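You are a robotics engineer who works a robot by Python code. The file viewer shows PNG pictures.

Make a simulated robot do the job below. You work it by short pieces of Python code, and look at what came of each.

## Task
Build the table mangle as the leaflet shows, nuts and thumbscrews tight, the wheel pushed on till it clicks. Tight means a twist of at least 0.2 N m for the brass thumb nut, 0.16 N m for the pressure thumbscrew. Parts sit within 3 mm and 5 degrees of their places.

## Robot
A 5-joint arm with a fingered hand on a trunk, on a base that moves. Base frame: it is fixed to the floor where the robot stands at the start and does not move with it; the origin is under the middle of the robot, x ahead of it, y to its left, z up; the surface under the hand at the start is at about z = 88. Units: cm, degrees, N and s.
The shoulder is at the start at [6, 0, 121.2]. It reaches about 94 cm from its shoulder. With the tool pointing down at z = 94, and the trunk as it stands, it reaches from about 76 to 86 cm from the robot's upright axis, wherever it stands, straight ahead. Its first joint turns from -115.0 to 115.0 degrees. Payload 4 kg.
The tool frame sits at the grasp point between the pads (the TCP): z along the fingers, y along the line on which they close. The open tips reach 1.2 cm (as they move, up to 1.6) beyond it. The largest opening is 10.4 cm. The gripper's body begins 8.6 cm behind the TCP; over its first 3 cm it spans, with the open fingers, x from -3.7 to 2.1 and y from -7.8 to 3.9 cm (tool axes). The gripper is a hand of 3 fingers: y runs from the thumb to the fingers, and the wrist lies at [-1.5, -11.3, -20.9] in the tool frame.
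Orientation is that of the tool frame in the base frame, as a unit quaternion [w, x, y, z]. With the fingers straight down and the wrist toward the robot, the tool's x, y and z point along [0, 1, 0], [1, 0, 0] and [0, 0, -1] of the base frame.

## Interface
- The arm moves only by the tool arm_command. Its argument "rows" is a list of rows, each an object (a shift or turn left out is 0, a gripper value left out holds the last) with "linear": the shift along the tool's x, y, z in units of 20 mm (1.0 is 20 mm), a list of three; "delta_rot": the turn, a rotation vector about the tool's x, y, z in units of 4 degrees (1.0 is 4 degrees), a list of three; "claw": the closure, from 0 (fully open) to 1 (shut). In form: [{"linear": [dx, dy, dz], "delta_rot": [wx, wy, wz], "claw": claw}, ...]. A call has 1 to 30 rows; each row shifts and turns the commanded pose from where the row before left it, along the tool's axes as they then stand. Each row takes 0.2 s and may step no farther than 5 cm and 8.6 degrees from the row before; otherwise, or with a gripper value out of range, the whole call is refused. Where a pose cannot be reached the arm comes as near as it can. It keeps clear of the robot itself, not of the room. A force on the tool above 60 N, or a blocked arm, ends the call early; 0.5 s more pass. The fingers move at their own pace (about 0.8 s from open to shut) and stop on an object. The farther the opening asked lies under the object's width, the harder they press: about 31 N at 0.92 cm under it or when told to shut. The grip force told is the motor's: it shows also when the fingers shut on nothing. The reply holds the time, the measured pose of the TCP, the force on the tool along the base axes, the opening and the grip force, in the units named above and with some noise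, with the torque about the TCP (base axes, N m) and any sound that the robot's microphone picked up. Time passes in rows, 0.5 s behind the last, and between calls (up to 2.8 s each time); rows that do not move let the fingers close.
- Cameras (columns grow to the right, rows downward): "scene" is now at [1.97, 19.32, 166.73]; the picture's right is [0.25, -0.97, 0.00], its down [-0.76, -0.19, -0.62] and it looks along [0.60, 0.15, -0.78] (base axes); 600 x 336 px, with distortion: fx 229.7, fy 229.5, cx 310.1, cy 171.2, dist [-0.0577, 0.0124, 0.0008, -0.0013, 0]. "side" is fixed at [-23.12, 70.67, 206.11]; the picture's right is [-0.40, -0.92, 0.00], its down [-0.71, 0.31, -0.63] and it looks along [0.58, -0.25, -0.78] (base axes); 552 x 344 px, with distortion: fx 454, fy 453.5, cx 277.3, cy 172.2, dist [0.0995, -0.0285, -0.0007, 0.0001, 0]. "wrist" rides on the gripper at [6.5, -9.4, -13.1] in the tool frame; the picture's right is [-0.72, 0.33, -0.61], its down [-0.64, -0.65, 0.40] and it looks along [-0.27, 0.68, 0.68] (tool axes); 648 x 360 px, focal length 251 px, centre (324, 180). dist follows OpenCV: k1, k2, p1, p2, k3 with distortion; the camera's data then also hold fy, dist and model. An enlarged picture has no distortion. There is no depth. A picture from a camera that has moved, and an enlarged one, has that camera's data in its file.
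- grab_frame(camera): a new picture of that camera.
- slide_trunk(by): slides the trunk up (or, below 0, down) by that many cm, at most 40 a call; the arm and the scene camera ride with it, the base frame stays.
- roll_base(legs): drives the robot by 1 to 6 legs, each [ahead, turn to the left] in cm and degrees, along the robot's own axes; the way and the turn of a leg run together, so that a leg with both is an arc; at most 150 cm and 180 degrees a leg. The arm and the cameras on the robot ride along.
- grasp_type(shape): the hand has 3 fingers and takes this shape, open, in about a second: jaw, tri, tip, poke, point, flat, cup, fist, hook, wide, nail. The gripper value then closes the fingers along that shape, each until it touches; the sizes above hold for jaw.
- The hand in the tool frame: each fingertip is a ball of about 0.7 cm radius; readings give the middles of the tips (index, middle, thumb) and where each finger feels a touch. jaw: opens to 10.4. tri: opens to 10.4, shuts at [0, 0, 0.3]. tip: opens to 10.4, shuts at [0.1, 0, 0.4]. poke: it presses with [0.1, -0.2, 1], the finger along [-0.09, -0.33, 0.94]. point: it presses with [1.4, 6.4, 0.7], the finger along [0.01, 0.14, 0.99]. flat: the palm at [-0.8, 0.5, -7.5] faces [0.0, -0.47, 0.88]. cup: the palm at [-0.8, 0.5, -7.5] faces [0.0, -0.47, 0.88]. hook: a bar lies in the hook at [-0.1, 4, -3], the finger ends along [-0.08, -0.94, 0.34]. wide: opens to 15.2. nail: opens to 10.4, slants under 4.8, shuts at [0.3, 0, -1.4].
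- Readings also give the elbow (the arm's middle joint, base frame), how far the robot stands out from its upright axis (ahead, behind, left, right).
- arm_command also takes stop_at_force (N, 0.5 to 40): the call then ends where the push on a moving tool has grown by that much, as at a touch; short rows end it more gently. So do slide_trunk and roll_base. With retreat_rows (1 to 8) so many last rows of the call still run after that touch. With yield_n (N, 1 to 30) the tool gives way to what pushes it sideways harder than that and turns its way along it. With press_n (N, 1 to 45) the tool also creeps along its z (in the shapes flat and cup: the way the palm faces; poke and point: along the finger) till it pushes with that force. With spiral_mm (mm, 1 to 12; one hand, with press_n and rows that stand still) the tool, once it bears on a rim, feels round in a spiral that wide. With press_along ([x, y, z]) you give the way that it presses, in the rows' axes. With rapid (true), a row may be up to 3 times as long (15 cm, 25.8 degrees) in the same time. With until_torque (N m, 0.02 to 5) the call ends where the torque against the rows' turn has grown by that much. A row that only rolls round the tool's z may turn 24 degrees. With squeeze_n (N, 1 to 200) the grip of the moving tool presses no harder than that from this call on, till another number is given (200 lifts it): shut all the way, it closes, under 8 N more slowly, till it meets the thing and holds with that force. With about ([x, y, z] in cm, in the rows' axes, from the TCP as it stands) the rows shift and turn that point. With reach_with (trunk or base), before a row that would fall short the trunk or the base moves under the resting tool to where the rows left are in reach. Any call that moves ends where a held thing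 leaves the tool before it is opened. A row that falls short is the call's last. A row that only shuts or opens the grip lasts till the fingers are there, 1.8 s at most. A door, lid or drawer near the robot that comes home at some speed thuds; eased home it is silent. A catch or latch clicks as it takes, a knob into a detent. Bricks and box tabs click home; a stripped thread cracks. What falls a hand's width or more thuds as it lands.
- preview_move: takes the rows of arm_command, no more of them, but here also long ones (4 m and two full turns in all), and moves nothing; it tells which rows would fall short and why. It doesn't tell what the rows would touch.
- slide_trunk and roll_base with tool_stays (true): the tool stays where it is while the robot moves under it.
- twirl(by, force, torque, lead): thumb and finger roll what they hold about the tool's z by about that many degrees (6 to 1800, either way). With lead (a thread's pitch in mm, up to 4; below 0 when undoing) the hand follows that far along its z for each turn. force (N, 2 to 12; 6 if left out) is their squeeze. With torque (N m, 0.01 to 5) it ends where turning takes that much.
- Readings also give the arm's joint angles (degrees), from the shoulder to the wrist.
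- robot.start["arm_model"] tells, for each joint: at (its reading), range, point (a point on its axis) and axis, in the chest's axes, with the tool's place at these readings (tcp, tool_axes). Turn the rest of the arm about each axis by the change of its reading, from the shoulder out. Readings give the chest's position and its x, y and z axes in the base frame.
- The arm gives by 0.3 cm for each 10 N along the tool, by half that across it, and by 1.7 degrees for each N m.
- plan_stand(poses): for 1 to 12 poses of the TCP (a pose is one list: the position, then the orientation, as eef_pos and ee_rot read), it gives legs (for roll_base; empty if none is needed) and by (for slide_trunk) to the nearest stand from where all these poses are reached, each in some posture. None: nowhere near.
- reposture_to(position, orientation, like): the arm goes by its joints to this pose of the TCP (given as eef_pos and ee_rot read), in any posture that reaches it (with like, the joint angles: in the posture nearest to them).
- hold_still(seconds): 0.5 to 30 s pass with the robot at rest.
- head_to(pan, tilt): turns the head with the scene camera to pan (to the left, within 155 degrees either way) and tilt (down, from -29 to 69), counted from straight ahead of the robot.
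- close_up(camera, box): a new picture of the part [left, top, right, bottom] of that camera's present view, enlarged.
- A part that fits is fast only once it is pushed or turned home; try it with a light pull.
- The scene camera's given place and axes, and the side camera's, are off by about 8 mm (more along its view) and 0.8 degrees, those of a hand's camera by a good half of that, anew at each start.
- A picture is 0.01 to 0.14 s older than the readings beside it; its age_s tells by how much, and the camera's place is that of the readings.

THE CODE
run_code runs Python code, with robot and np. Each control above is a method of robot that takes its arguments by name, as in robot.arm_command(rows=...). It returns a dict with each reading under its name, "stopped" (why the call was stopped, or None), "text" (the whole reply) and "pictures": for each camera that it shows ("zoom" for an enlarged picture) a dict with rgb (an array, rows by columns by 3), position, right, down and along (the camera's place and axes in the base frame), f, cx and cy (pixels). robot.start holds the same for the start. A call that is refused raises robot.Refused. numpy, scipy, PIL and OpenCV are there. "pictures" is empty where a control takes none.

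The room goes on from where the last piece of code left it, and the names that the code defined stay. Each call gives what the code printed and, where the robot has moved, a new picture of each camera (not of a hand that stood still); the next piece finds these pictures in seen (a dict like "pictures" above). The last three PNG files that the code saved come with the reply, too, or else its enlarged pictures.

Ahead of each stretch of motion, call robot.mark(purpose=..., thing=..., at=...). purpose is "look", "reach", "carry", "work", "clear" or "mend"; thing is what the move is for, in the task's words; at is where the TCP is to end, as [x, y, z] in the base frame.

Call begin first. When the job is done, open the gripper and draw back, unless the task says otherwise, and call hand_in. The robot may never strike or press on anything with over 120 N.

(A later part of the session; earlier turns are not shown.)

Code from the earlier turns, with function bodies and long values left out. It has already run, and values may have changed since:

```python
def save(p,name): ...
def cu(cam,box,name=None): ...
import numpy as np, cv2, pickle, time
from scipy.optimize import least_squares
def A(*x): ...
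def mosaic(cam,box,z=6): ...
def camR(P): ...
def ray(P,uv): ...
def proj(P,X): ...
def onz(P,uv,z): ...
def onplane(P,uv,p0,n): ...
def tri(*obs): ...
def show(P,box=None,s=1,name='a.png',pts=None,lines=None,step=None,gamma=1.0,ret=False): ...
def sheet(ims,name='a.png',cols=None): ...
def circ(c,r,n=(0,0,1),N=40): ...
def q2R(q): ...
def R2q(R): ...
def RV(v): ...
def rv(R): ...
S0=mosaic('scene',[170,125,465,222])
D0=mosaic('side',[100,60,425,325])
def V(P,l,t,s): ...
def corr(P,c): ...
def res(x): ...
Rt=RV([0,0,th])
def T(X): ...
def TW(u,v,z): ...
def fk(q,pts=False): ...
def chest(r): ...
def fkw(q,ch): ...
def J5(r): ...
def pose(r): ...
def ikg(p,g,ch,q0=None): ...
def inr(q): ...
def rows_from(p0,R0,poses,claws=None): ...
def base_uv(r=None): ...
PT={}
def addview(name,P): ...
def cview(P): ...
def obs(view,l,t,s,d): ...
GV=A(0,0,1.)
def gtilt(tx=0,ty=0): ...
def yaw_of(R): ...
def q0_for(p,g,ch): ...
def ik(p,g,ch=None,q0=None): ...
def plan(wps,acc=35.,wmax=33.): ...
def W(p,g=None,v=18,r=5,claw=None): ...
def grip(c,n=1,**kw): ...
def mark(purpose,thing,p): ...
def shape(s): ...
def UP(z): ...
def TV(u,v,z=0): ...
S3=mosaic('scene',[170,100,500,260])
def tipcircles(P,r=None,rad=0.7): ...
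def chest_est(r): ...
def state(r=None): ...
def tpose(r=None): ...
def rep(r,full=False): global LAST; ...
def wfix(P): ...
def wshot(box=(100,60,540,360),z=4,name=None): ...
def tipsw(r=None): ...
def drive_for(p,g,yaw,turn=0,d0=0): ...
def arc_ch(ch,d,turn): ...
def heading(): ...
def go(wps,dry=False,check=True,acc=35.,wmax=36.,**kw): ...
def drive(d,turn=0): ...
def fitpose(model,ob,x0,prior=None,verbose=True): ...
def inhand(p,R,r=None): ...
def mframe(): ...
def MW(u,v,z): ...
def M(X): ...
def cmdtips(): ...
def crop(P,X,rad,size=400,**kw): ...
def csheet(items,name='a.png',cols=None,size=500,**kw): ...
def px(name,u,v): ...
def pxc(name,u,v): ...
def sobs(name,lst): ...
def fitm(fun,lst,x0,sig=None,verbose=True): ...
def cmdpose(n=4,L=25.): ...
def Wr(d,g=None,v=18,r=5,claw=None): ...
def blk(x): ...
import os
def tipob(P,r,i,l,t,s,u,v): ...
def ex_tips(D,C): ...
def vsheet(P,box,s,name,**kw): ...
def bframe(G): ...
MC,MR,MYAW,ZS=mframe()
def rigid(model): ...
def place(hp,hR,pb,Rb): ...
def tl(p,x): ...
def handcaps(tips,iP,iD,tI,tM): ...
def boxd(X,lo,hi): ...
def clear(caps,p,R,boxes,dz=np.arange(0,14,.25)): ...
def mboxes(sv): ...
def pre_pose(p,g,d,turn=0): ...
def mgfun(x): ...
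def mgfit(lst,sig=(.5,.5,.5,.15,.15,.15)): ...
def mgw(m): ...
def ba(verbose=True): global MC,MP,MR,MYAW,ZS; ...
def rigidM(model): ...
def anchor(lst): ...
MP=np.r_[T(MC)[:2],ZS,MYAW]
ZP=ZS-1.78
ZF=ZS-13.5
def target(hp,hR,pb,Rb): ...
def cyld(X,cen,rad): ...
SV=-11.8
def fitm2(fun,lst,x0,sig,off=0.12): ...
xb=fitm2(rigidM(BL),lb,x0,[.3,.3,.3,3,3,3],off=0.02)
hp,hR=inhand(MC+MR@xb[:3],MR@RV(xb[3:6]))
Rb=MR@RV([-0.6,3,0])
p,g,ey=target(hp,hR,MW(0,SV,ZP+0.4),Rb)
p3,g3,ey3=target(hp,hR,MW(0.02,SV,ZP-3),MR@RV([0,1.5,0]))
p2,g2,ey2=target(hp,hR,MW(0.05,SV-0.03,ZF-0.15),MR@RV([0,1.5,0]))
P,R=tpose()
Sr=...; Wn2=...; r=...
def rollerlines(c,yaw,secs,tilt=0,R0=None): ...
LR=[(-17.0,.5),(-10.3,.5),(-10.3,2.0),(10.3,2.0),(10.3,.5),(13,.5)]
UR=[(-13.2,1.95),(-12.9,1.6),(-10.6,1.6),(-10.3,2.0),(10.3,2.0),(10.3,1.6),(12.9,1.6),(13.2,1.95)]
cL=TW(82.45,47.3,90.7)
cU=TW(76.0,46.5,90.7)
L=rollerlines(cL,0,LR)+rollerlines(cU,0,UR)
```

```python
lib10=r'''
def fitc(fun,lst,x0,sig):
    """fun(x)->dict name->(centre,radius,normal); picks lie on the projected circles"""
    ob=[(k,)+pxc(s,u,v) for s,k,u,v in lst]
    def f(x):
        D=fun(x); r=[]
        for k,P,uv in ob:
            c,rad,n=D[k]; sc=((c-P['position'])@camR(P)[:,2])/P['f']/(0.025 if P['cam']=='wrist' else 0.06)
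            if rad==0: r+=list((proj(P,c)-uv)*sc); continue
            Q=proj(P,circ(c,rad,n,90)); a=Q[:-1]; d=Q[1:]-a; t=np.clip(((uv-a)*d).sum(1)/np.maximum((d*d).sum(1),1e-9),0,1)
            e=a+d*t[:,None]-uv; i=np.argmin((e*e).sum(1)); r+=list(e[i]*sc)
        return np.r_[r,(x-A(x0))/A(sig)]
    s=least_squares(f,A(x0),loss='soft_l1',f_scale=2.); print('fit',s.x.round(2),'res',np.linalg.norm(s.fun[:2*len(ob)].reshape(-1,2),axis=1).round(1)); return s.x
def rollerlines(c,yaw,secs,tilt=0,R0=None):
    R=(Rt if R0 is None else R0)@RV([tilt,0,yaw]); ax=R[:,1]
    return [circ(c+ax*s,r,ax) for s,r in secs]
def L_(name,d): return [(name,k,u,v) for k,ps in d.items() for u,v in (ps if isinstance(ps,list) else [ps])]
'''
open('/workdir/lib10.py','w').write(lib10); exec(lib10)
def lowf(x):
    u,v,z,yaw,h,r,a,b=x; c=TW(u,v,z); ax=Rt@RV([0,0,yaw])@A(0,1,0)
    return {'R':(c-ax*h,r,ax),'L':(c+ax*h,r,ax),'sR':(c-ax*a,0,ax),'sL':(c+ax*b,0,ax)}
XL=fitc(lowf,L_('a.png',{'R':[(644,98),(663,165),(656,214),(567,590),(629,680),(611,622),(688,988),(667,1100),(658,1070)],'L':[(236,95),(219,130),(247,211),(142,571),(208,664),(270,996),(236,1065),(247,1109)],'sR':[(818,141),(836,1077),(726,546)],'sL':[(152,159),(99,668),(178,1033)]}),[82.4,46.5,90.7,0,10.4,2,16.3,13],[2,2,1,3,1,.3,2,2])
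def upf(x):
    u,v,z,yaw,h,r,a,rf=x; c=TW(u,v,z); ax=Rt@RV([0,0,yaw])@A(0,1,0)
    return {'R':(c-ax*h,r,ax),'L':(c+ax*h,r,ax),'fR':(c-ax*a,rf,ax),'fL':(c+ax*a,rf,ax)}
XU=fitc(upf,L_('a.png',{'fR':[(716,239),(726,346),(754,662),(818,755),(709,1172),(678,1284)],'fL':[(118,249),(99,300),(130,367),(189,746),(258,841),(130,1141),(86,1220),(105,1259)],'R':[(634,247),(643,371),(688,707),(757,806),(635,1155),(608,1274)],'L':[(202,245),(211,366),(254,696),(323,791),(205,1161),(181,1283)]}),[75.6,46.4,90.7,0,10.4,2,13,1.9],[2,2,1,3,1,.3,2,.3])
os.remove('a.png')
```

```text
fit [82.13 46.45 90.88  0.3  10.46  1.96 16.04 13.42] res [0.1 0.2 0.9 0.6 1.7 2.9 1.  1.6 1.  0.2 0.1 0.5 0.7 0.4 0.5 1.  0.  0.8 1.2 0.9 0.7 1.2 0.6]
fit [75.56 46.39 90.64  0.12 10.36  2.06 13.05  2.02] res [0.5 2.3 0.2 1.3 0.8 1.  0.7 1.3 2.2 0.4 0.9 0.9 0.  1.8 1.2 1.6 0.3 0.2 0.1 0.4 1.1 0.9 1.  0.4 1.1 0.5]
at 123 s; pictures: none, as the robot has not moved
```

```python
print('iron edge',[T(onz(cview(Sr),(x/.9,y/.9),88.5)) for x,y in [(330,88),(690,164)]])
pg=TW(82.15,46.1,90.7)
d=drive_for(pg,GV,0.3,d0=-40); print(d)
mark('reach','wooden roller',pg)
r=drive(d[0],0.1)
print(drive_for(pg,GV,0.3))
r=go([W(TW(70,32,108),gtilt(0,-15),v=24,r=12),W(pg+UP(10),GV,v=22,r=4,claw=0.5),W(pg+UP(4),GV,v=12,claw=0.52)],wmax=40)
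print(r['fingertips'])
Ws_=wshot((60,20,460,360),z=3); c=cview(Ws_)
LR=[(-16.04,.5),(-10.45,2.0),(10.45,2.0),(13.4,.5)]; UR=[(-13.05,2.0),(-10.38,2.05),(10.38,2.05),(13.05,2.0)]
vsheet(Ws_,None,0.9,'a.png',lines=tipcircles(c)+rollerlines(TW(82.13,46.45,90.8),.3,LR)+rollerlines(TW(75.56,46.39,90.7),.12,UR))
```

```text
iron edge [array([87.53, 50.91, 88.5 ]), array([87.98, 24.02, 88.5 ])]
(-39.4, array([-90.4,  52.4,  93.7,  -3. ,  -0. ]), np.float64(0.0), array([ 18.77,  50.27, 121.2 ]))
t=125.9 tcp=[ 56.23   6.11 105.03] F=[-0.5, 0.2, -0.9] T=[-0.02, -0.01, -0.01] w=4.27 g=0.0 q=[-40.8  27.4 136.  -46.1  51.7] stop=None
   base [ 18.71  49.88 121.2 ] -89.96
(-0.35, array([-90.3,  52.4,  93.6,  -3. ,   0. ]), np.float64(0.0), array([ 18.71,  50.23, 121.2 ]))
t=129.7 tcp=[82.05 46.09 94.67] F=[-0.2, -1.1, 0.2] T=[-0.02, 0.0, -0.01] w=5.01 g=0.0 q=[-90.6  47.3  95.2   0.6   0.1] stop=None
   err [-0.1  -0.01 -0.03] yaw 0.55 g [-0.001  0.002  1.   ]
[[0.6, 3.22, 0.4], [-1.1, 3.21, 0.43], [-0.03, -3.21, 0.31]]
at 130 s; pictures: scene, wrist, side, a.png
```

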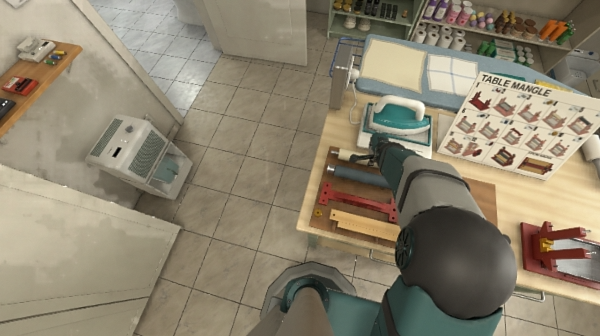

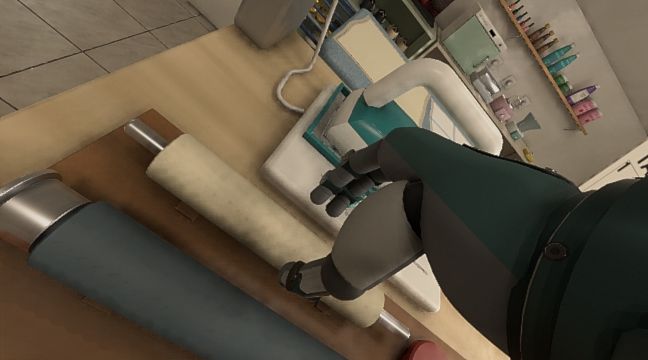

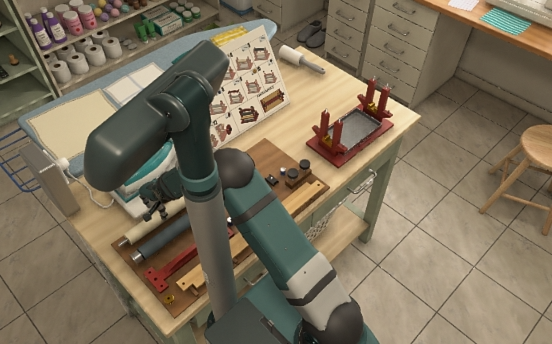

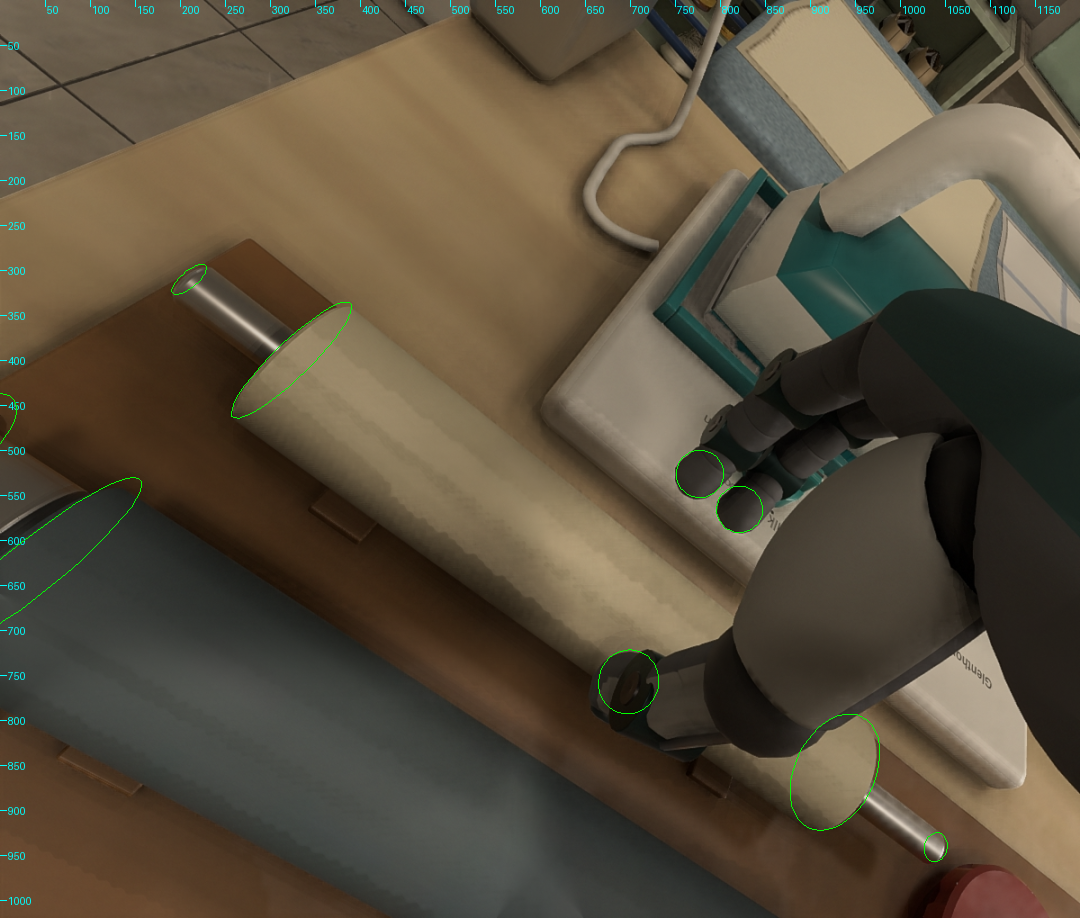

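```python
r=go([W(TW(82.15,46.15,90.7),GV,v=2.5)],stop_at_force=6)
r=grip(1.0,squeeze_n=25); print(r['fingertips'])
mark('carry','wooden roller',MW(0,-0.3,94.5))
r=go([Wr(UP(6),GV,v=8,r=3),W(TW(74,46.1,105),GV,v=20,r=5),W(TW(65.9,46.1,110),GV,v=18)])
print(r['fingertips'])
Wt_=wshot((60,120,480,360),z=4); c=cview(Wt_); P,R=tpose()
St_=mosaic('scene',[300,150,440,240]); Dt_=mosaic('side',[150,130,290,250])
L=rollerlines(P+Rt@A(0,.3,.1),0,LR)
vsheet(Wt_,None,0.7,'a.png',lines=L); csheet([(St_,P,18),(Dt_,P,18)],'b.png',2,size=650,lines=L)
```

```text
t=132.2 tcp=[82.24 46.1  90.86] F=[-0.5, 0.3, 0.1] T=[0.01, 0.02, 0.0] w=5.01 g=0.0 q=[-90.6  52.3  93.5  -2.9   0.1] stop=None
   err [ 0.09 -0.05  0.16] yaw 0.55 g [-0.001 -0.002  1.   ]
t=133.3 tcp=[82.18 46.1  90.74] F=[0.27, 0.38, 0.23] T=[-0.04, -0.01, 0.04] w=3.5 g=25.0 q=[-90.6  52.4  93.5  -2.9   0.1] stop=None
   | touch: [[0.67, 1.85, 0.28], [-1.04, 1.92, 0.36], [-0.01, -2.15, 0.22]]
[[0.56, 2.28, 0.46], [-1.17, 2.46, 0.34], [0.06, -2.77, 0.23]]
t=135.9 tcp=[ 65.72  46.01 110.15] F=[0.3, 0.6, -4.9] T=[-0.01, -0.01, -0.01] w=3.02 g=25.1 q=[-90.7   8.2 128.4   6.3   0.2] stop=None
   | touch: [[0.67, 1.76, 0.32], [-1.09, 1.75, 0.29], [0.01, -2.11, 0.22]]
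   err [-0.18 -0.09  0.15] yaw 0.57 g [-0.002 -0.002  1.   ]
[[0.62, 2.2, 0.46], [-1.08, 2.41, 0.24], [0.03, -2.6, 0.32]]
at 136 s; pictures: scene, wrist, side, a.png, b.png
```

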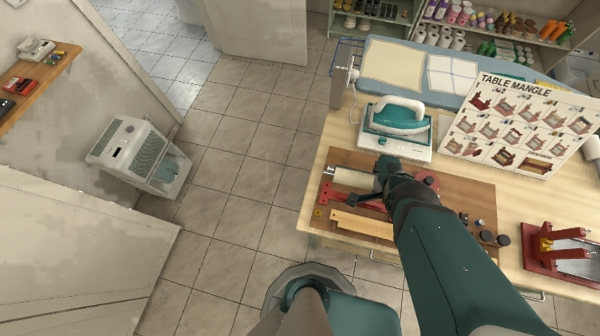

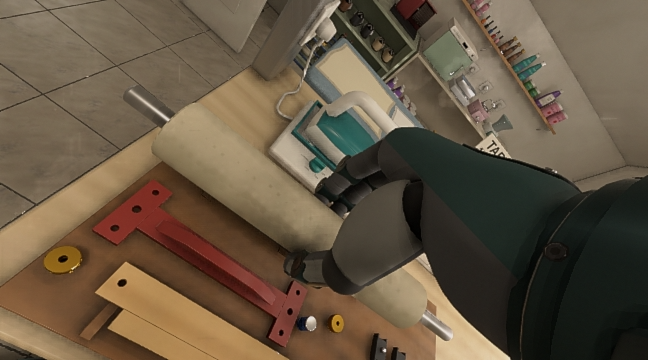

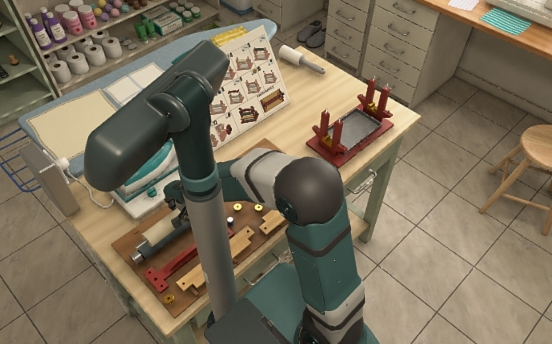

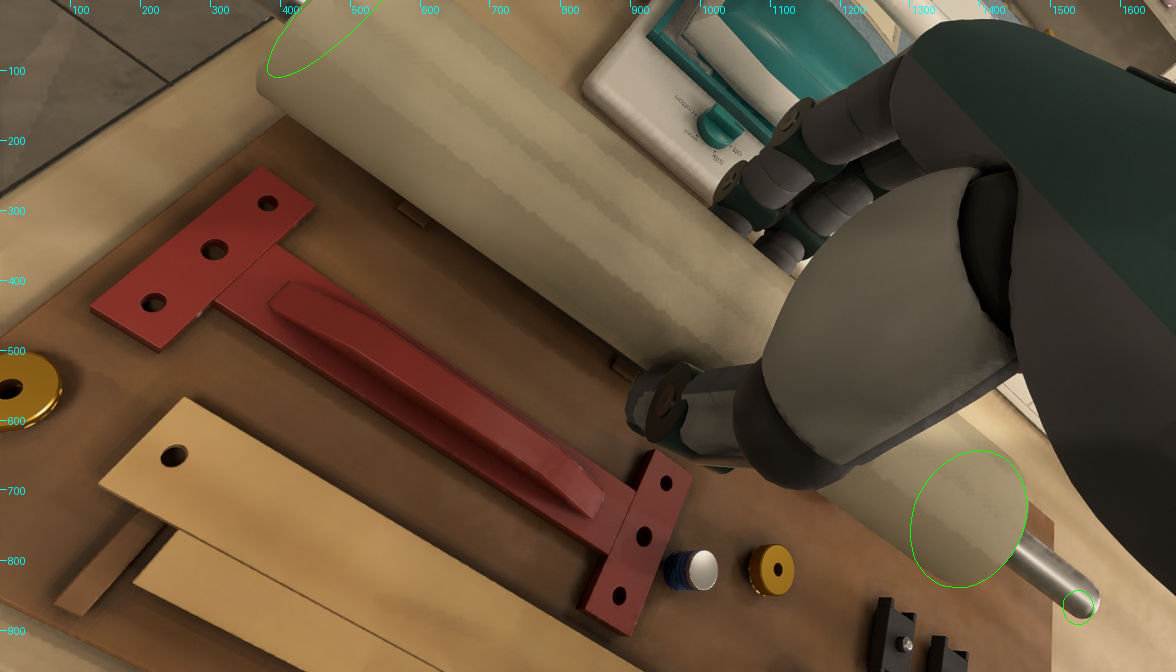

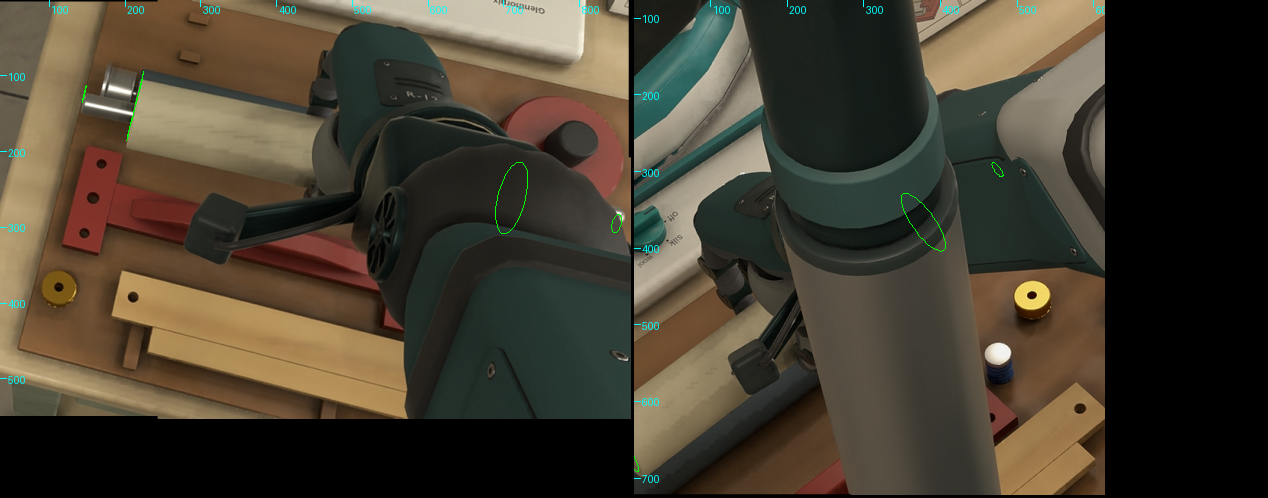

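```python
Wt_=wshot((100,60,480,360),z=4)
vsheet(Wt_,None,0.75,'a.png',gamma=.8); csheet([(St_,P+Rt@A(0,11.5,0),4)],'b.png',1,size=500)
```

```text
at 136 s; pictures: a.png, b.png
```

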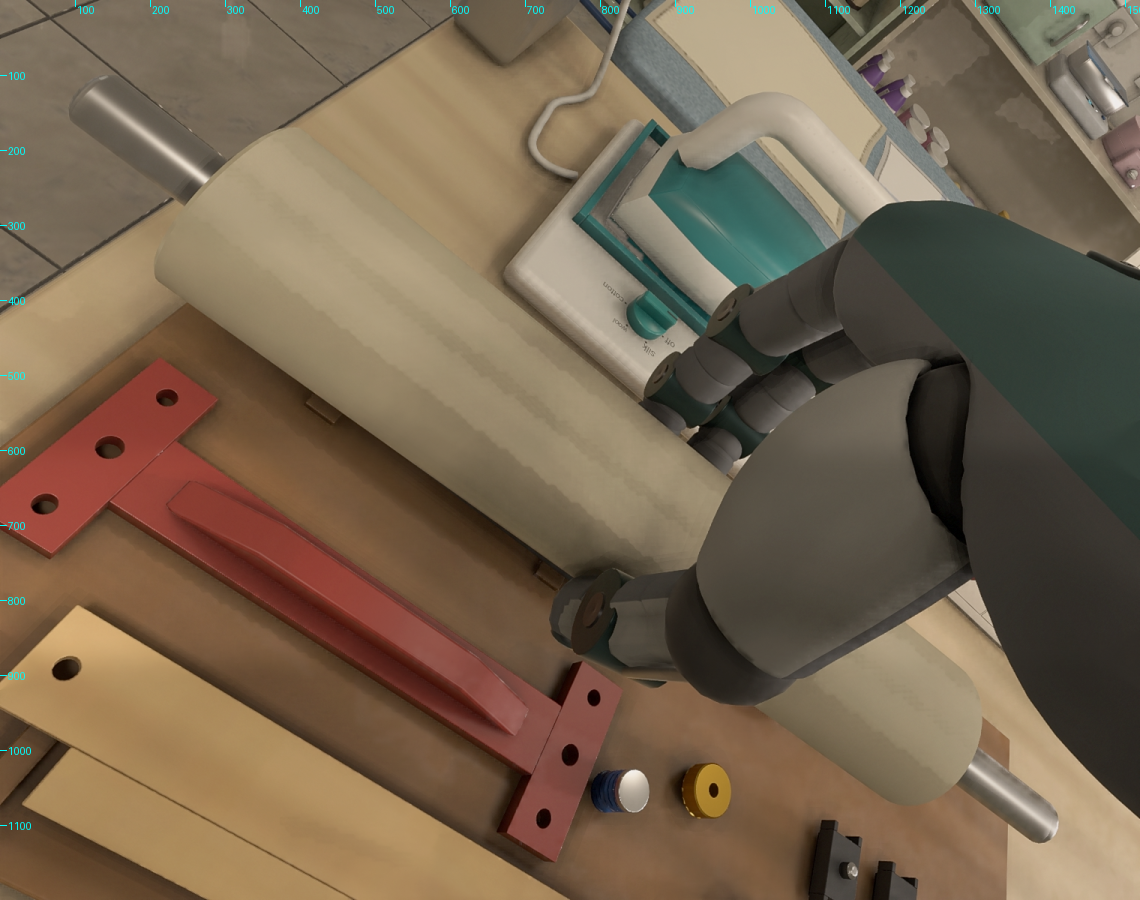

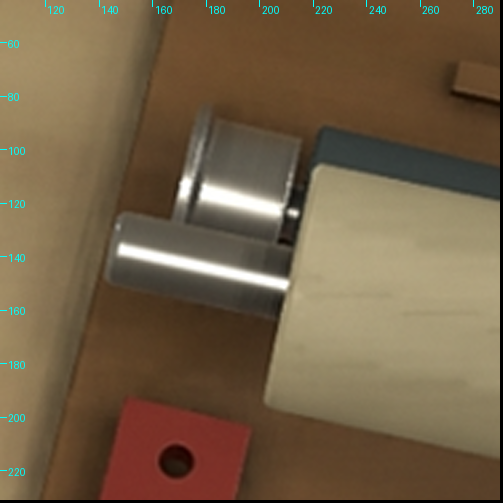

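```python
lib11=r'''
def fitc(fun,lst,x0,sig):
    """fun(x)->dict name->(centre,radius,normal); picks lie on the projected circles; names starting with 'cy' are cylinder outlines"""
    ob=[(k,)+pxc(s,u,v) for s,k,u,v in lst]
    def f(x):
        D=fun(x); r=[]
        for k,P,uv in ob:
            c,rad,n=D[k]; sg=(0.025 if P['cam']=='wrist' else 0.06); sc=((c-P['position'])@camR(P)[:,2])/P['f']/sg
            if k.startswith('cy'):
                o,d=ray(P,uv); m=np.cross(d,n); m/=np.linalg.norm(m); r+=[(abs((c-o)@m)-rad)/sg,0]; continue
            if rad==0: r+=list((proj(P,c)-uv)*sc); continue
            Q=proj(P,circ(c,rad,n,90)); a=Q[:-1]; d=Q[1:]-a; t=np.clip(((uv-a)*d).sum(1)/np.maximum((d*d).sum(1),1e-9),0,1)
            e=a+d*t[:,None]-uv; i=np.argmin((e*e).sum(1)); r+=list(e[i]*sc)
        return np.r_[r,(x-A(x0))/A(sig)]
    s=least_squares(f,A(x0),loss='soft_l1',f_scale=2.); print('fit',s.x.round(2),'res',np.linalg.norm(s.fun[:2*len(ob)].reshape(-1,2),axis=1).round(1)); return s.x
'''
open('/workdir/lib11.py','w').write(lib11); exec(lib11)
def lowh(x):
    u,v,z,tilt,yaw,h,r,a,b,rs=x; c=TW(u,v,z); ax=Rt@RV([tilt,0,yaw])@A(0,1,0)
    return {'R':(c-ax*h,r-.03,ax),'L':(c+ax*h,r-.03,ax),'sR':(c-ax*a,rs-.05,ax),'sL':(c+ax*b,rs-.05,ax),'cy':(c,r,ax),'cys':(c,rs,ax)}
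lst=L_('a.png',{'L':[(156,262),(187,202),(226,160),(275,129)],'R':[(981,710),(972,760),(940,796),(905,805)],'sL':[(70,103),(84,86),(104,75)],'sR':[(1058,822),(1042,842)],
 'cy':[(187,304),(400,458),(560,572),(790,728),(880,793),(320,142),(500,283),(700,452),(930,640)],'cys':[(110,147),(170,190),(150,104),(205,144),(1000,816),(1020,782)]})+L_('b.png',{'L':[(314,167),(265,402),(290,270)],'sL':[(120,214),(107,281)],'cy':[(480,196),(480,455)],'cys':[(200,227),(200,302)]})
XH=fitc(lowh,lst,[65.7,46.3,110.2,0,2,10.45,2,16.04,13.4,.55],[.3,.3,.3,3,3,.05,.03,.1,.1,.1])
hp,hR=inhand(TW(*XH[:3]),Rt@RV([XH[3],0,XH[4]])); print(hp,rv(hR))
for f in ('a.png','b.png'): os.remove(f)
ph,gh,yw=place(hp,hR,MW(0,0,110),MR); d=drive_for(ph,gh,yw,d0=70); print(gh,yw,d)
```

```text
fit [ 65.59  46.33 110.22  -0.76   1.38  10.44   2.02  16.11  13.33   0.55] res [3.3 0.5 1.6 0.4 0.8 0.1 0.1 0.1 0.5 0.4 0.1 0.3 0.8 0.5 2.1 2.3 3.4 2.8 0.9 3.4 0.2 0.7 0.  1.2 1.2 0.6 0.6 0.8 0.4 0.1 0.8 0.5 1.  0.2 0.3 0.7 0.4]
[ 0.323 -0.133 -0.068] [127.768 125.987   1.084]
[-0.015 -0.002  1.   ] -1.8540186817128788 (69.39, array([-89.3,   8.6, 128.4,   5.9,   1.5]), np.float64(0.0), array([ 18.79, -19.5 , 121.2 ]))
at 136 s; pictures: none, as the robot has not moved
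```

```python
r=drive(d[0],0)
ZL=ZF+1.0+0.55
p,g,ey=target(hp,hR,MW(0,0,109),MR); print(ey)
p2,g2,ey=target(hp,hR,MW(0,0,ZL+3.2),MR)
r=go([W(p,g,v=8,r=1),W(p2,g2,v=8)])
Wu_=wshot((100,40,480,360),z=4); Su_=mosaic('scene',[310,165,420,235]); Du_=mosaic('side',[305,85,400,165])
vsheet(Wu_,None,0.75,'a.png',gamma=.8,pts=list(mgw(MP).values())); csheet([(Su_,MW(0,11,97),5.5),(Du_,MW(0,11,97),5.5)],'b.png',2,size=550)
```

```text
t=140.0 tcp=[ 65.78 -23.13 110.11] F=[-0.5, 0.7, -4.9] T=[0.01, 0.0, -0.02] w=3.01 g=24.8 q=[-90.7   8.3 128.3   6.4   0.2] stop=None
   | touch: [[0.49, 1.88, 0.25], [-0.9, 1.83, 0.31], [0.12, -2.15, 0.12]]
   base [ 18.77 -19.4  121.2 ] -89.79
-0.1
t=142.2 tcp=[ 65.81 -24.46  97.69] F=[-1.2, -0.8, -4.1] T=[0.0, -0.03, -0.01] w=2.86 g=24.5 q=[-89.   26.5 130.8 -14.2   1.3] stop=None
   | touch: [[0.54, 1.76, 0.35], [-1.01, 1.79, 0.29], [0.05, -2.14, 0.21]]
   err [-0.07  0.    0.02] yaw -1.83 g [-0.014  0.002  1.   ]
at 142 s; pictures: scene, wrist, side, a.png, b.png
```

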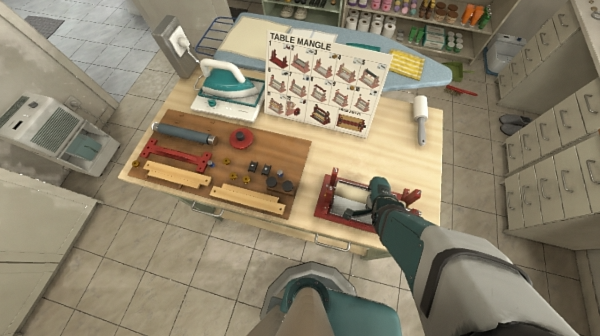

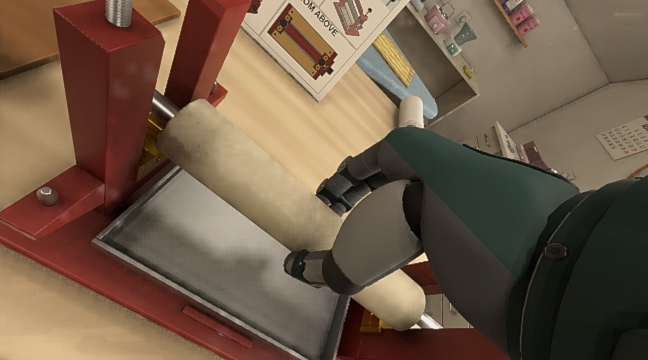

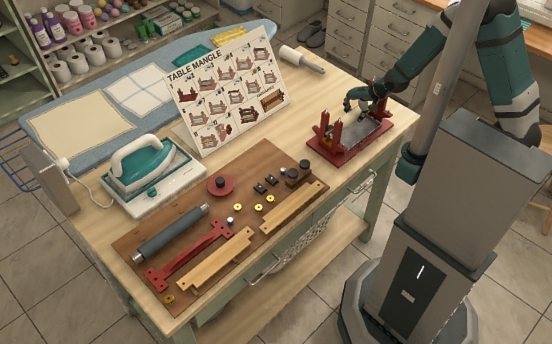

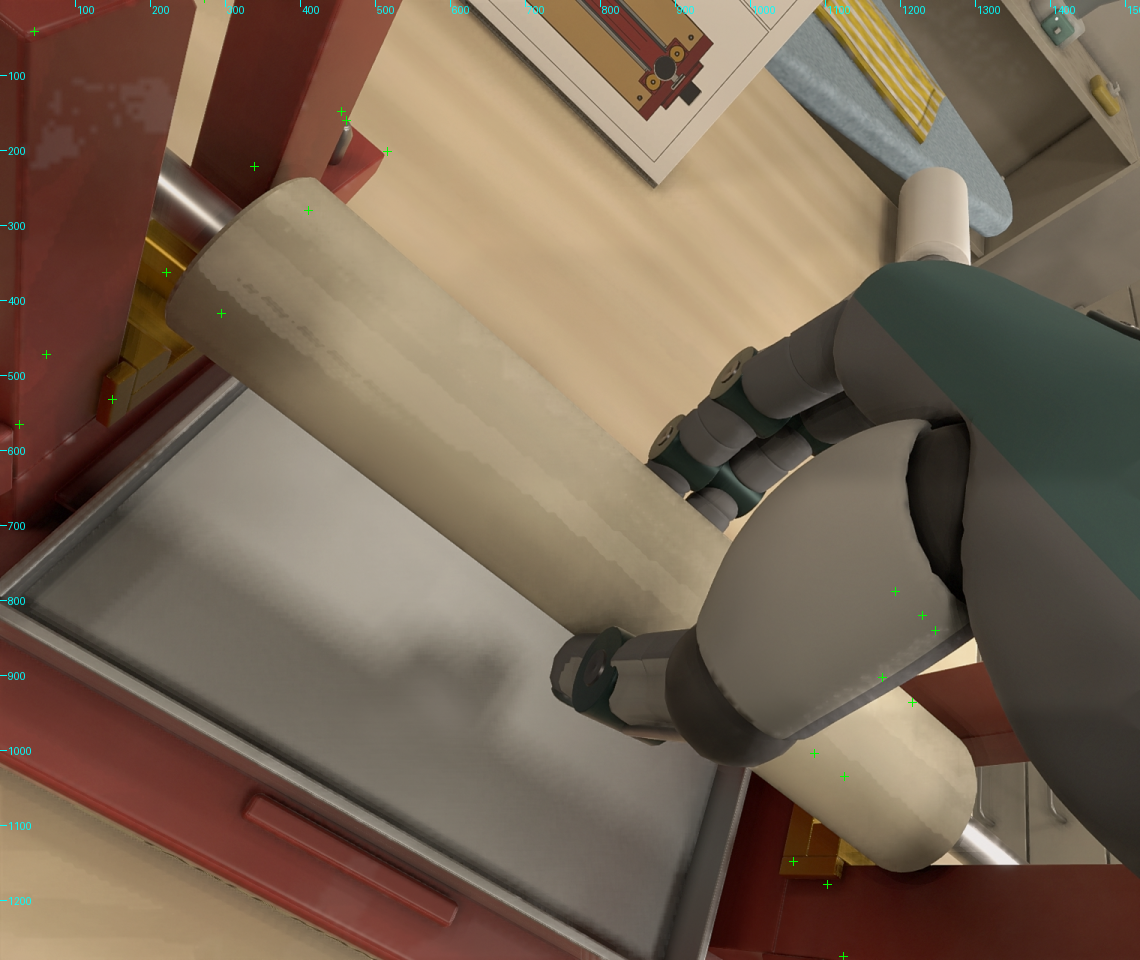

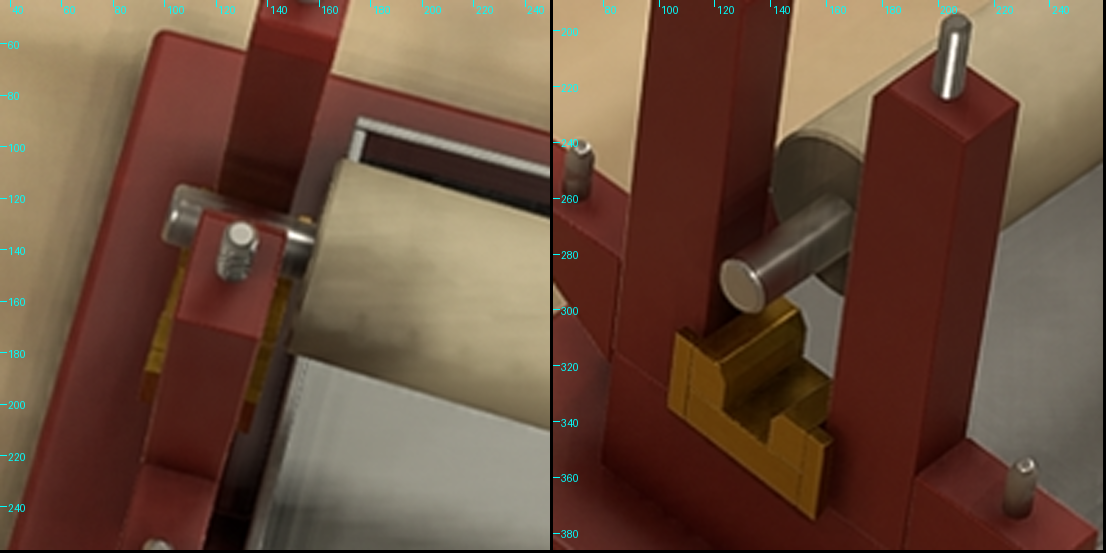

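```python
anchor([('a.png',)+x for x in [('oLNr',29,39),('dLF',346,128),('tLFr',384,155),('bLNr',12,430)]]+[('b.png',)+x for x in [('sLN',241,234),('oLNl',178,319),('oLNr',262,339),('sLN',958,20),('oLNl',965,140),('oLNr',1019,103),('dLN',1026,463),('dLF',583,146)]])
def lowm(x):
    u,v,z,tilt,yaw=x; c=MW(u,v,z); ax=MR@RV([tilt,0,yaw])@A(0,1,0); h,r,a,b,rs=10.44,2.02,16.1,13.35,.55
    return {'R':(c-ax*h,r-.03,ax),'L':(c+ax*h,r-.03,ax),'sR':(c-ax*a,rs-.05,ax),'sL':(c+ax*b,rs-.05,ax),'cy':(c,r,ax),'cys':(c,rs,ax),'pL':(c+ax*(b+.03),0,ax)}
lst=L_('a.png',{'L':[(166,314),(195,253),(247,206),(300,177)],'R':[(976,780),(967,825),(935,862),(903,872)],
 'cy':[(204,357),(400,505),(560,625),(790,802),(870,861),(330,188),(500,335),(700,514),(930,712)],'cys':[(170,209),(190,175)]})+L_('b.png',{'L':[(340,160),(289,348),(315,250),(803,131),(775,185),(835,289)],'pL':(738,285),'sL':[(178,186),(165,238)],'cy':[(520,209),(520,420)]})
XH=fitc(lowm,lst,[0,0,97.7,0,0],[.3,.3,.3,3,3])
hp,hR=inhand(MW(*XH[:3]),MR@RV([XH[3],0,XH[4]]))
print(target(hp,hR,MW(0,0,ZL),MR))
for f in ('a.png','b.png'): os.remove(f)
```

```text
anchor wrist shift(M) [0.08 0.02 0.04] [ 0.07  0.05 -0.  ] res [-0.5  0.3 -0.7 -1.4  0.7 -0.   1.2  0.1]
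anchor scene shift(M) [-0.01  0.01 -0.  ] [-0.   -0.01  0.01] res [ 0.8  0.2 -0.5 -0.6 -0.3  0.5]
anchor side shift(M) [-0.  0. -0.] [-0.01  0.    0.  ] res [-0.3  0.2  0.3  0.2  0.4 -0.4 -0.2  0.2 -0.1  0.2]
fit [ 0.06 -0.02 97.82  1.1  -1.1 ] res [ 2.6  2.4  0.5  1.2  0.1  0.1  0.2  0.3  1.   0.5  0.5  1.1  0.3  0.1  1.1  1.7  0.5 10.8  3.9  0.   0.8  0.7  0.5  1.5  0.6  1.   0.6  0.7  0.1
  1.1]
(array([70.151, -0.343, 94.408]), array([0.006, 0.002, 1.   ]), np.float64(0.53))
at 142 s; pictures: none, as the robot has not moved
```

```python
p,g,ey=target(hp,hR,MW(0,0,ZL+2.3),MR@RV([0.6,0,0])); p2,g2,ey=target(hp,hR,MW(0,0,ZL-0.15),MR@RV([0.6,0,0])); print(ey)
r=go([W(p,g,v=2.5,r=0.2),W(p2,g2,v=2)],stop_at_force=8)
P,R=tpose(); print(M(P+R@hp),ZL)
Du_=mosaic('side',[305,85,400,165]); csheet([(Du_,MW(0,11,95),5.5)],'b.png',1,size=550)
```

```text
-0.35
t=144.5 tcp=[ 65.74 -24.51  94.47] F=[0.4, -0.2, -1.6] T=[0.0, -0.01, -0.06] w=2.86 g=24.9 q=[-89.   32.  130.3 -19.5   0.5] stop=None
   | touch: [[0.48, 1.85, 0.36], [-0.99, 1.93, 0.26], [-0.08, -2.11, 0.15]]
   err [-0.01 -0.07  0.21] yaw -1.19 g [-0.005 -0.003  1.   ]
[-0.01 -0.07 94.6 ] 94.53756319923092
at 144 s; pictures: scene, wrist, side, b.png
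```

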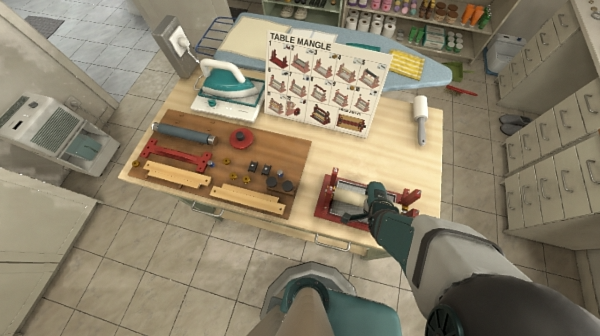

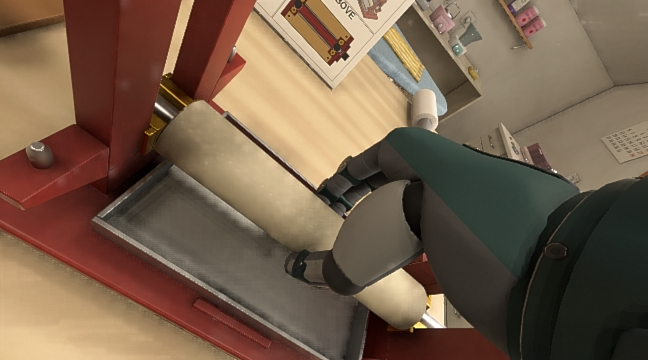

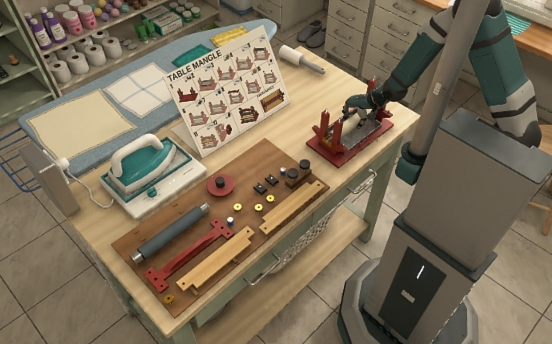

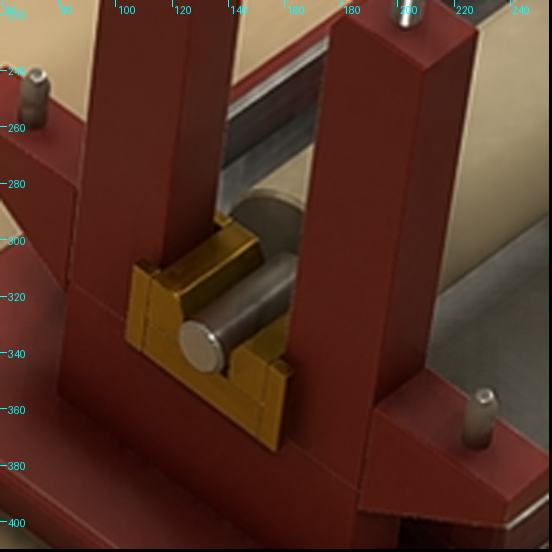

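```python
mark('clear','wooden roller',MW(0,0,110))
r=grip(0.48)
r=go([Wr(UP(5),GV,v=10,r=3),W(MW(1,0,109.5),GV,v=18)])
Sv_=mosaic('scene',[310,165,430,235]); Wv_=wshot((60,120,400,360),z=3)
vsheet(Sv_,None,1.3,'a.png'); vsheet(Wv_,None,1,'b.png')
pg=TW(75.56,46.48,90.7)
d=drive_for(pg,GV,0.1,d0=-70); print(d)
mark('reach','rubber roller',pg)
r=drive(d[0],-0.1)
print(drive_for(pg,GV,0.1))
r=go([W(pg+UP(10),GV,v=22,r=5),W(pg+UP(3.5),GV,v=12),],wmax=40)
Ws_=wshot((40,60,460,360),z=3); c=cview(Ws_)
vsheet(Ws_,None,0.8,'c.png',lines=tipcircles(c)+rollerlines(TW(75.56,46.39,90.7),.12,UR))
```

```text
t=145.6 tcp=[ 65.59 -24.44  94.29] F=[0.35, -0.02, 0.3] T=[-0.01, 0.01, -0.01] w=5.4 g=0.0 q=[-89.1  32.2 130.4 -19.6   0.4] stop=None
t=147.5 tcp=[ 66.63 -24.18 109.49] F=[0.3, -0.9, 0.0] T=[0.02, 0.0, 0.02] w=5.39 g=0.1 q=[-89.4  10.2 127.1   5.7   0.3] stop=None
   err [-0.13 -0.03 -0.01] yaw -0.63 g [-0.003  0.     1.   ]
(-70.26, array([-89.9,  46.1, 108.4, -11.5,  -0. ]), np.float64(0.0), array([ 18.52,  50.87, 121.19]))
t=151.3 tcp=[ 66.54  45.76 109.5 ] F=[0.4, -0.3, 0.9] T=[-0.04, 0.02, -0.01] w=5.39 g=0.0 q=[-89.4  10.2 127.1   5.6   0. ] stop=None
   base [ 18.66  50.64 121.2 ] -89.87
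(-0.25, array([-89.9,  46. , 108.7, -11.7,  -0. ]), np.float64(0.0), array([ 18.66,  50.89, 121.2 ]))
t=153.3 tcp=[75.68 46.44 94.16] F=[-0.8, -0.1, -0.6] T=[-0.01, 0.01, -0.02] w=5.39 g=0.1 q=[-90.2  41.2 109.7  -7.8   0.3] stop=None
   err [ 0.12 -0.04 -0.04] yaw 0.09 g [-0.003  0.002  1.   ]
at 153 s; pictures: scene, wrist, side, a.png, b.png, c.png
```

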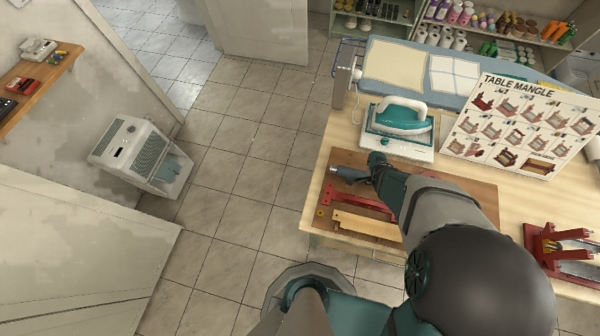

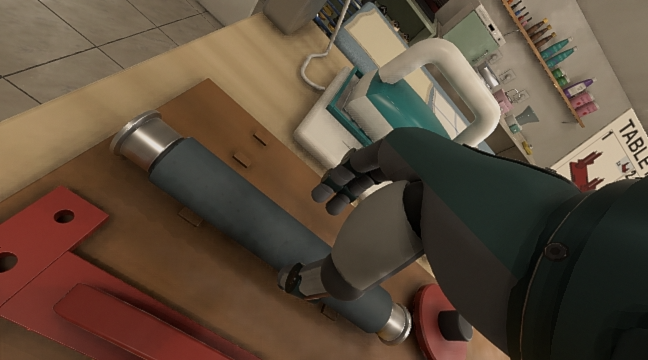

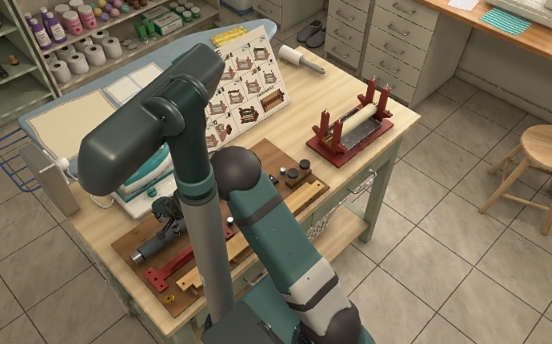

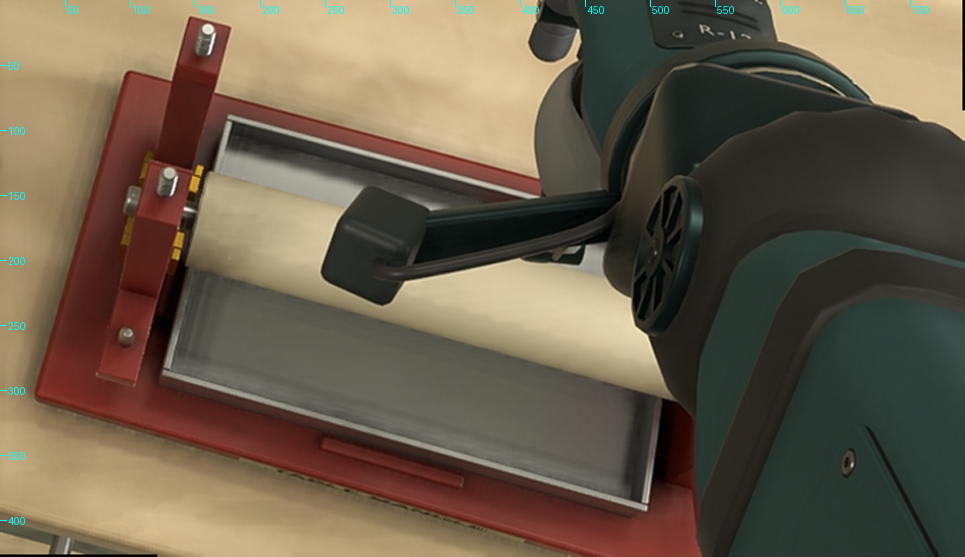

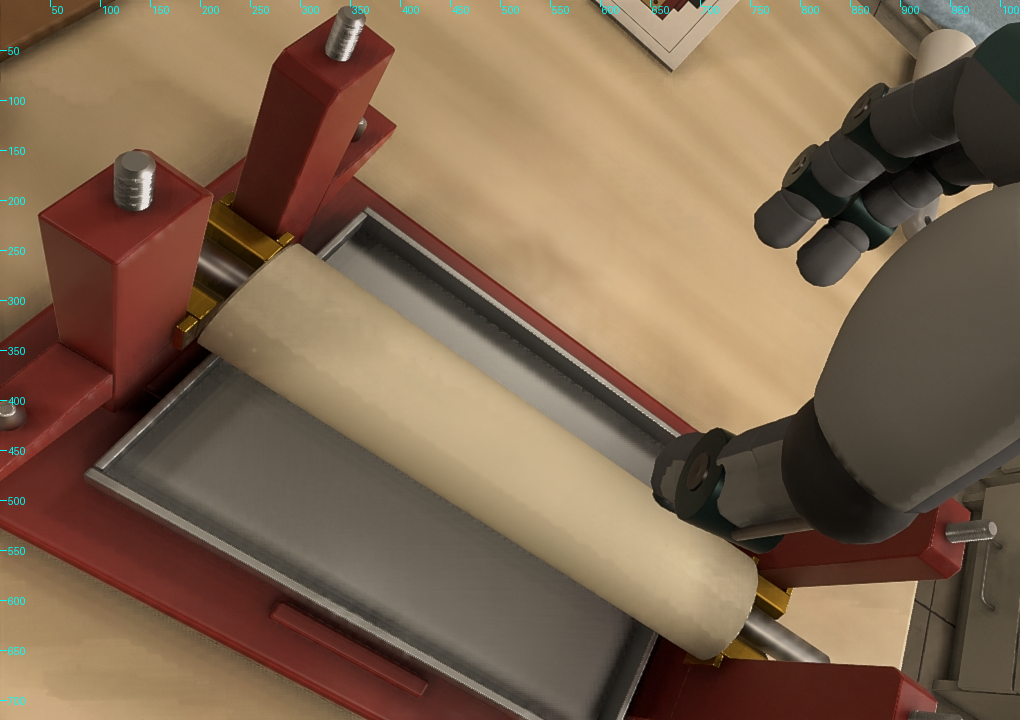

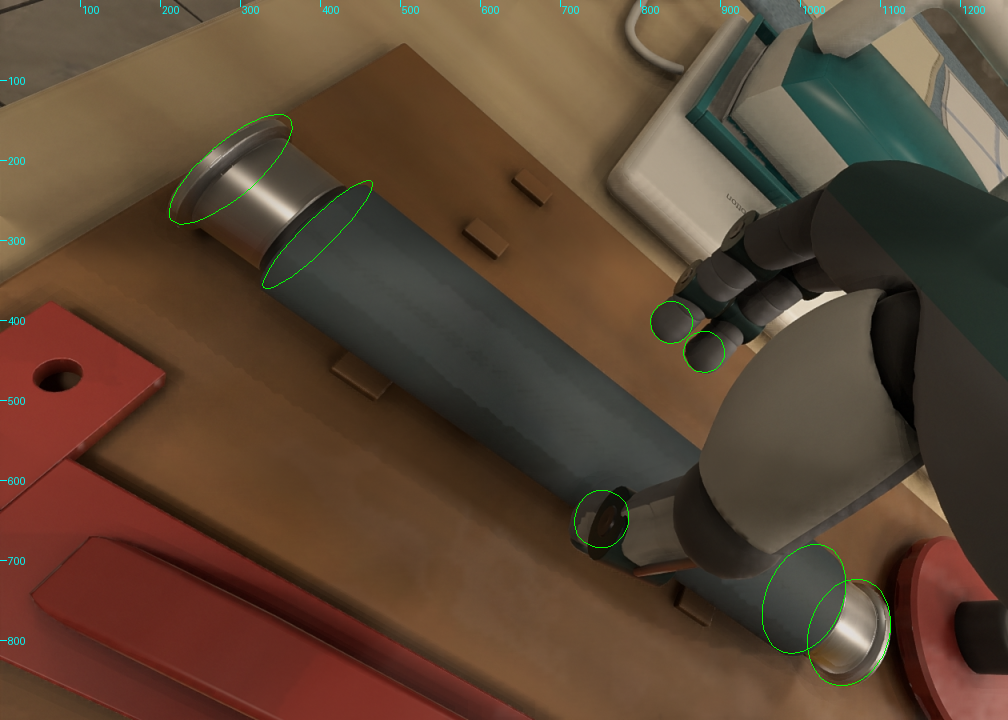

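```python
r=go([W(TW(75.52,46.5,90.5),GV,v=5)])
r=grip(1.0,squeeze_n=30); print(r['fingertips'])
mark('carry','rubber roller',MW(0,0,98.6))
r=go([Wr(UP(6),GV,v=8,r=3),W(TW(65.9,46.4,110),GV,v=18)])
print(r['fingertips'])
Wt_=wshot((100,50,480,360),z=4); P,R=tpose()
St_=mosaic('scene',[300,150,400,210])
vsheet(Wt_,None,0.75,'a.png',gamma=.7); csheet([(St_,P+Rt@A(0,11.5,0),4)],'b.png',1,size=500)
```

```text
t=154.8 tcp=[75.54 46.43 90.47] F=[0.7, 0.2, -0.5] T=[-0.05, 0.01, -0.01] w=5.39 g=0.0 q=[-90.2  46.3 108.6 -11.8   0.3] stop=None
   err [ 0.02 -0.07 -0.03] yaw 0.09 g [-0.003  0.002  1.   ]
t=156.1 tcp=[75.48 46.43 90.44] F=[0.1, 0.13, 0.07] T=[0.02, 0.0, 0.07] w=3.25 g=30.2 q=[-90.2  46.3 108.7 -11.9   0.3] stop=None
   | touch: [[0.61, 1.8, 0.23], [-1.13, 1.82, 0.23], [0.03, -1.96, 0.16]]
[[0.63, 2.19, 0.41], [-1.06, 2.36, 0.31], [-0.05, -2.52, 0.31]]
t=158.6 tcp=[ 65.91  46.35 110.04] F=[0.4, 1.3, -6.7] T=[0.0, 0.0, -0.01] w=2.83 g=30.5 q=[-90.2   8.6 128.1   6.1  -0.1] stop=None
   | touch: [[0.5, 1.85, 0.19], [-1.05, 1.79, 0.2], [0.01, -1.97, 0.04]]
   err [ 0.01 -0.05  0.04] yaw 0.41 g [ 0.001 -0.003  1.   ]
[[0.48, 2.25, 0.31], [-1.11, 2.17, 0.45], [-0.04, -2.46, 0.31]]
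at 159 s; pictures: scene, wrist, side, a.png, b.png
```

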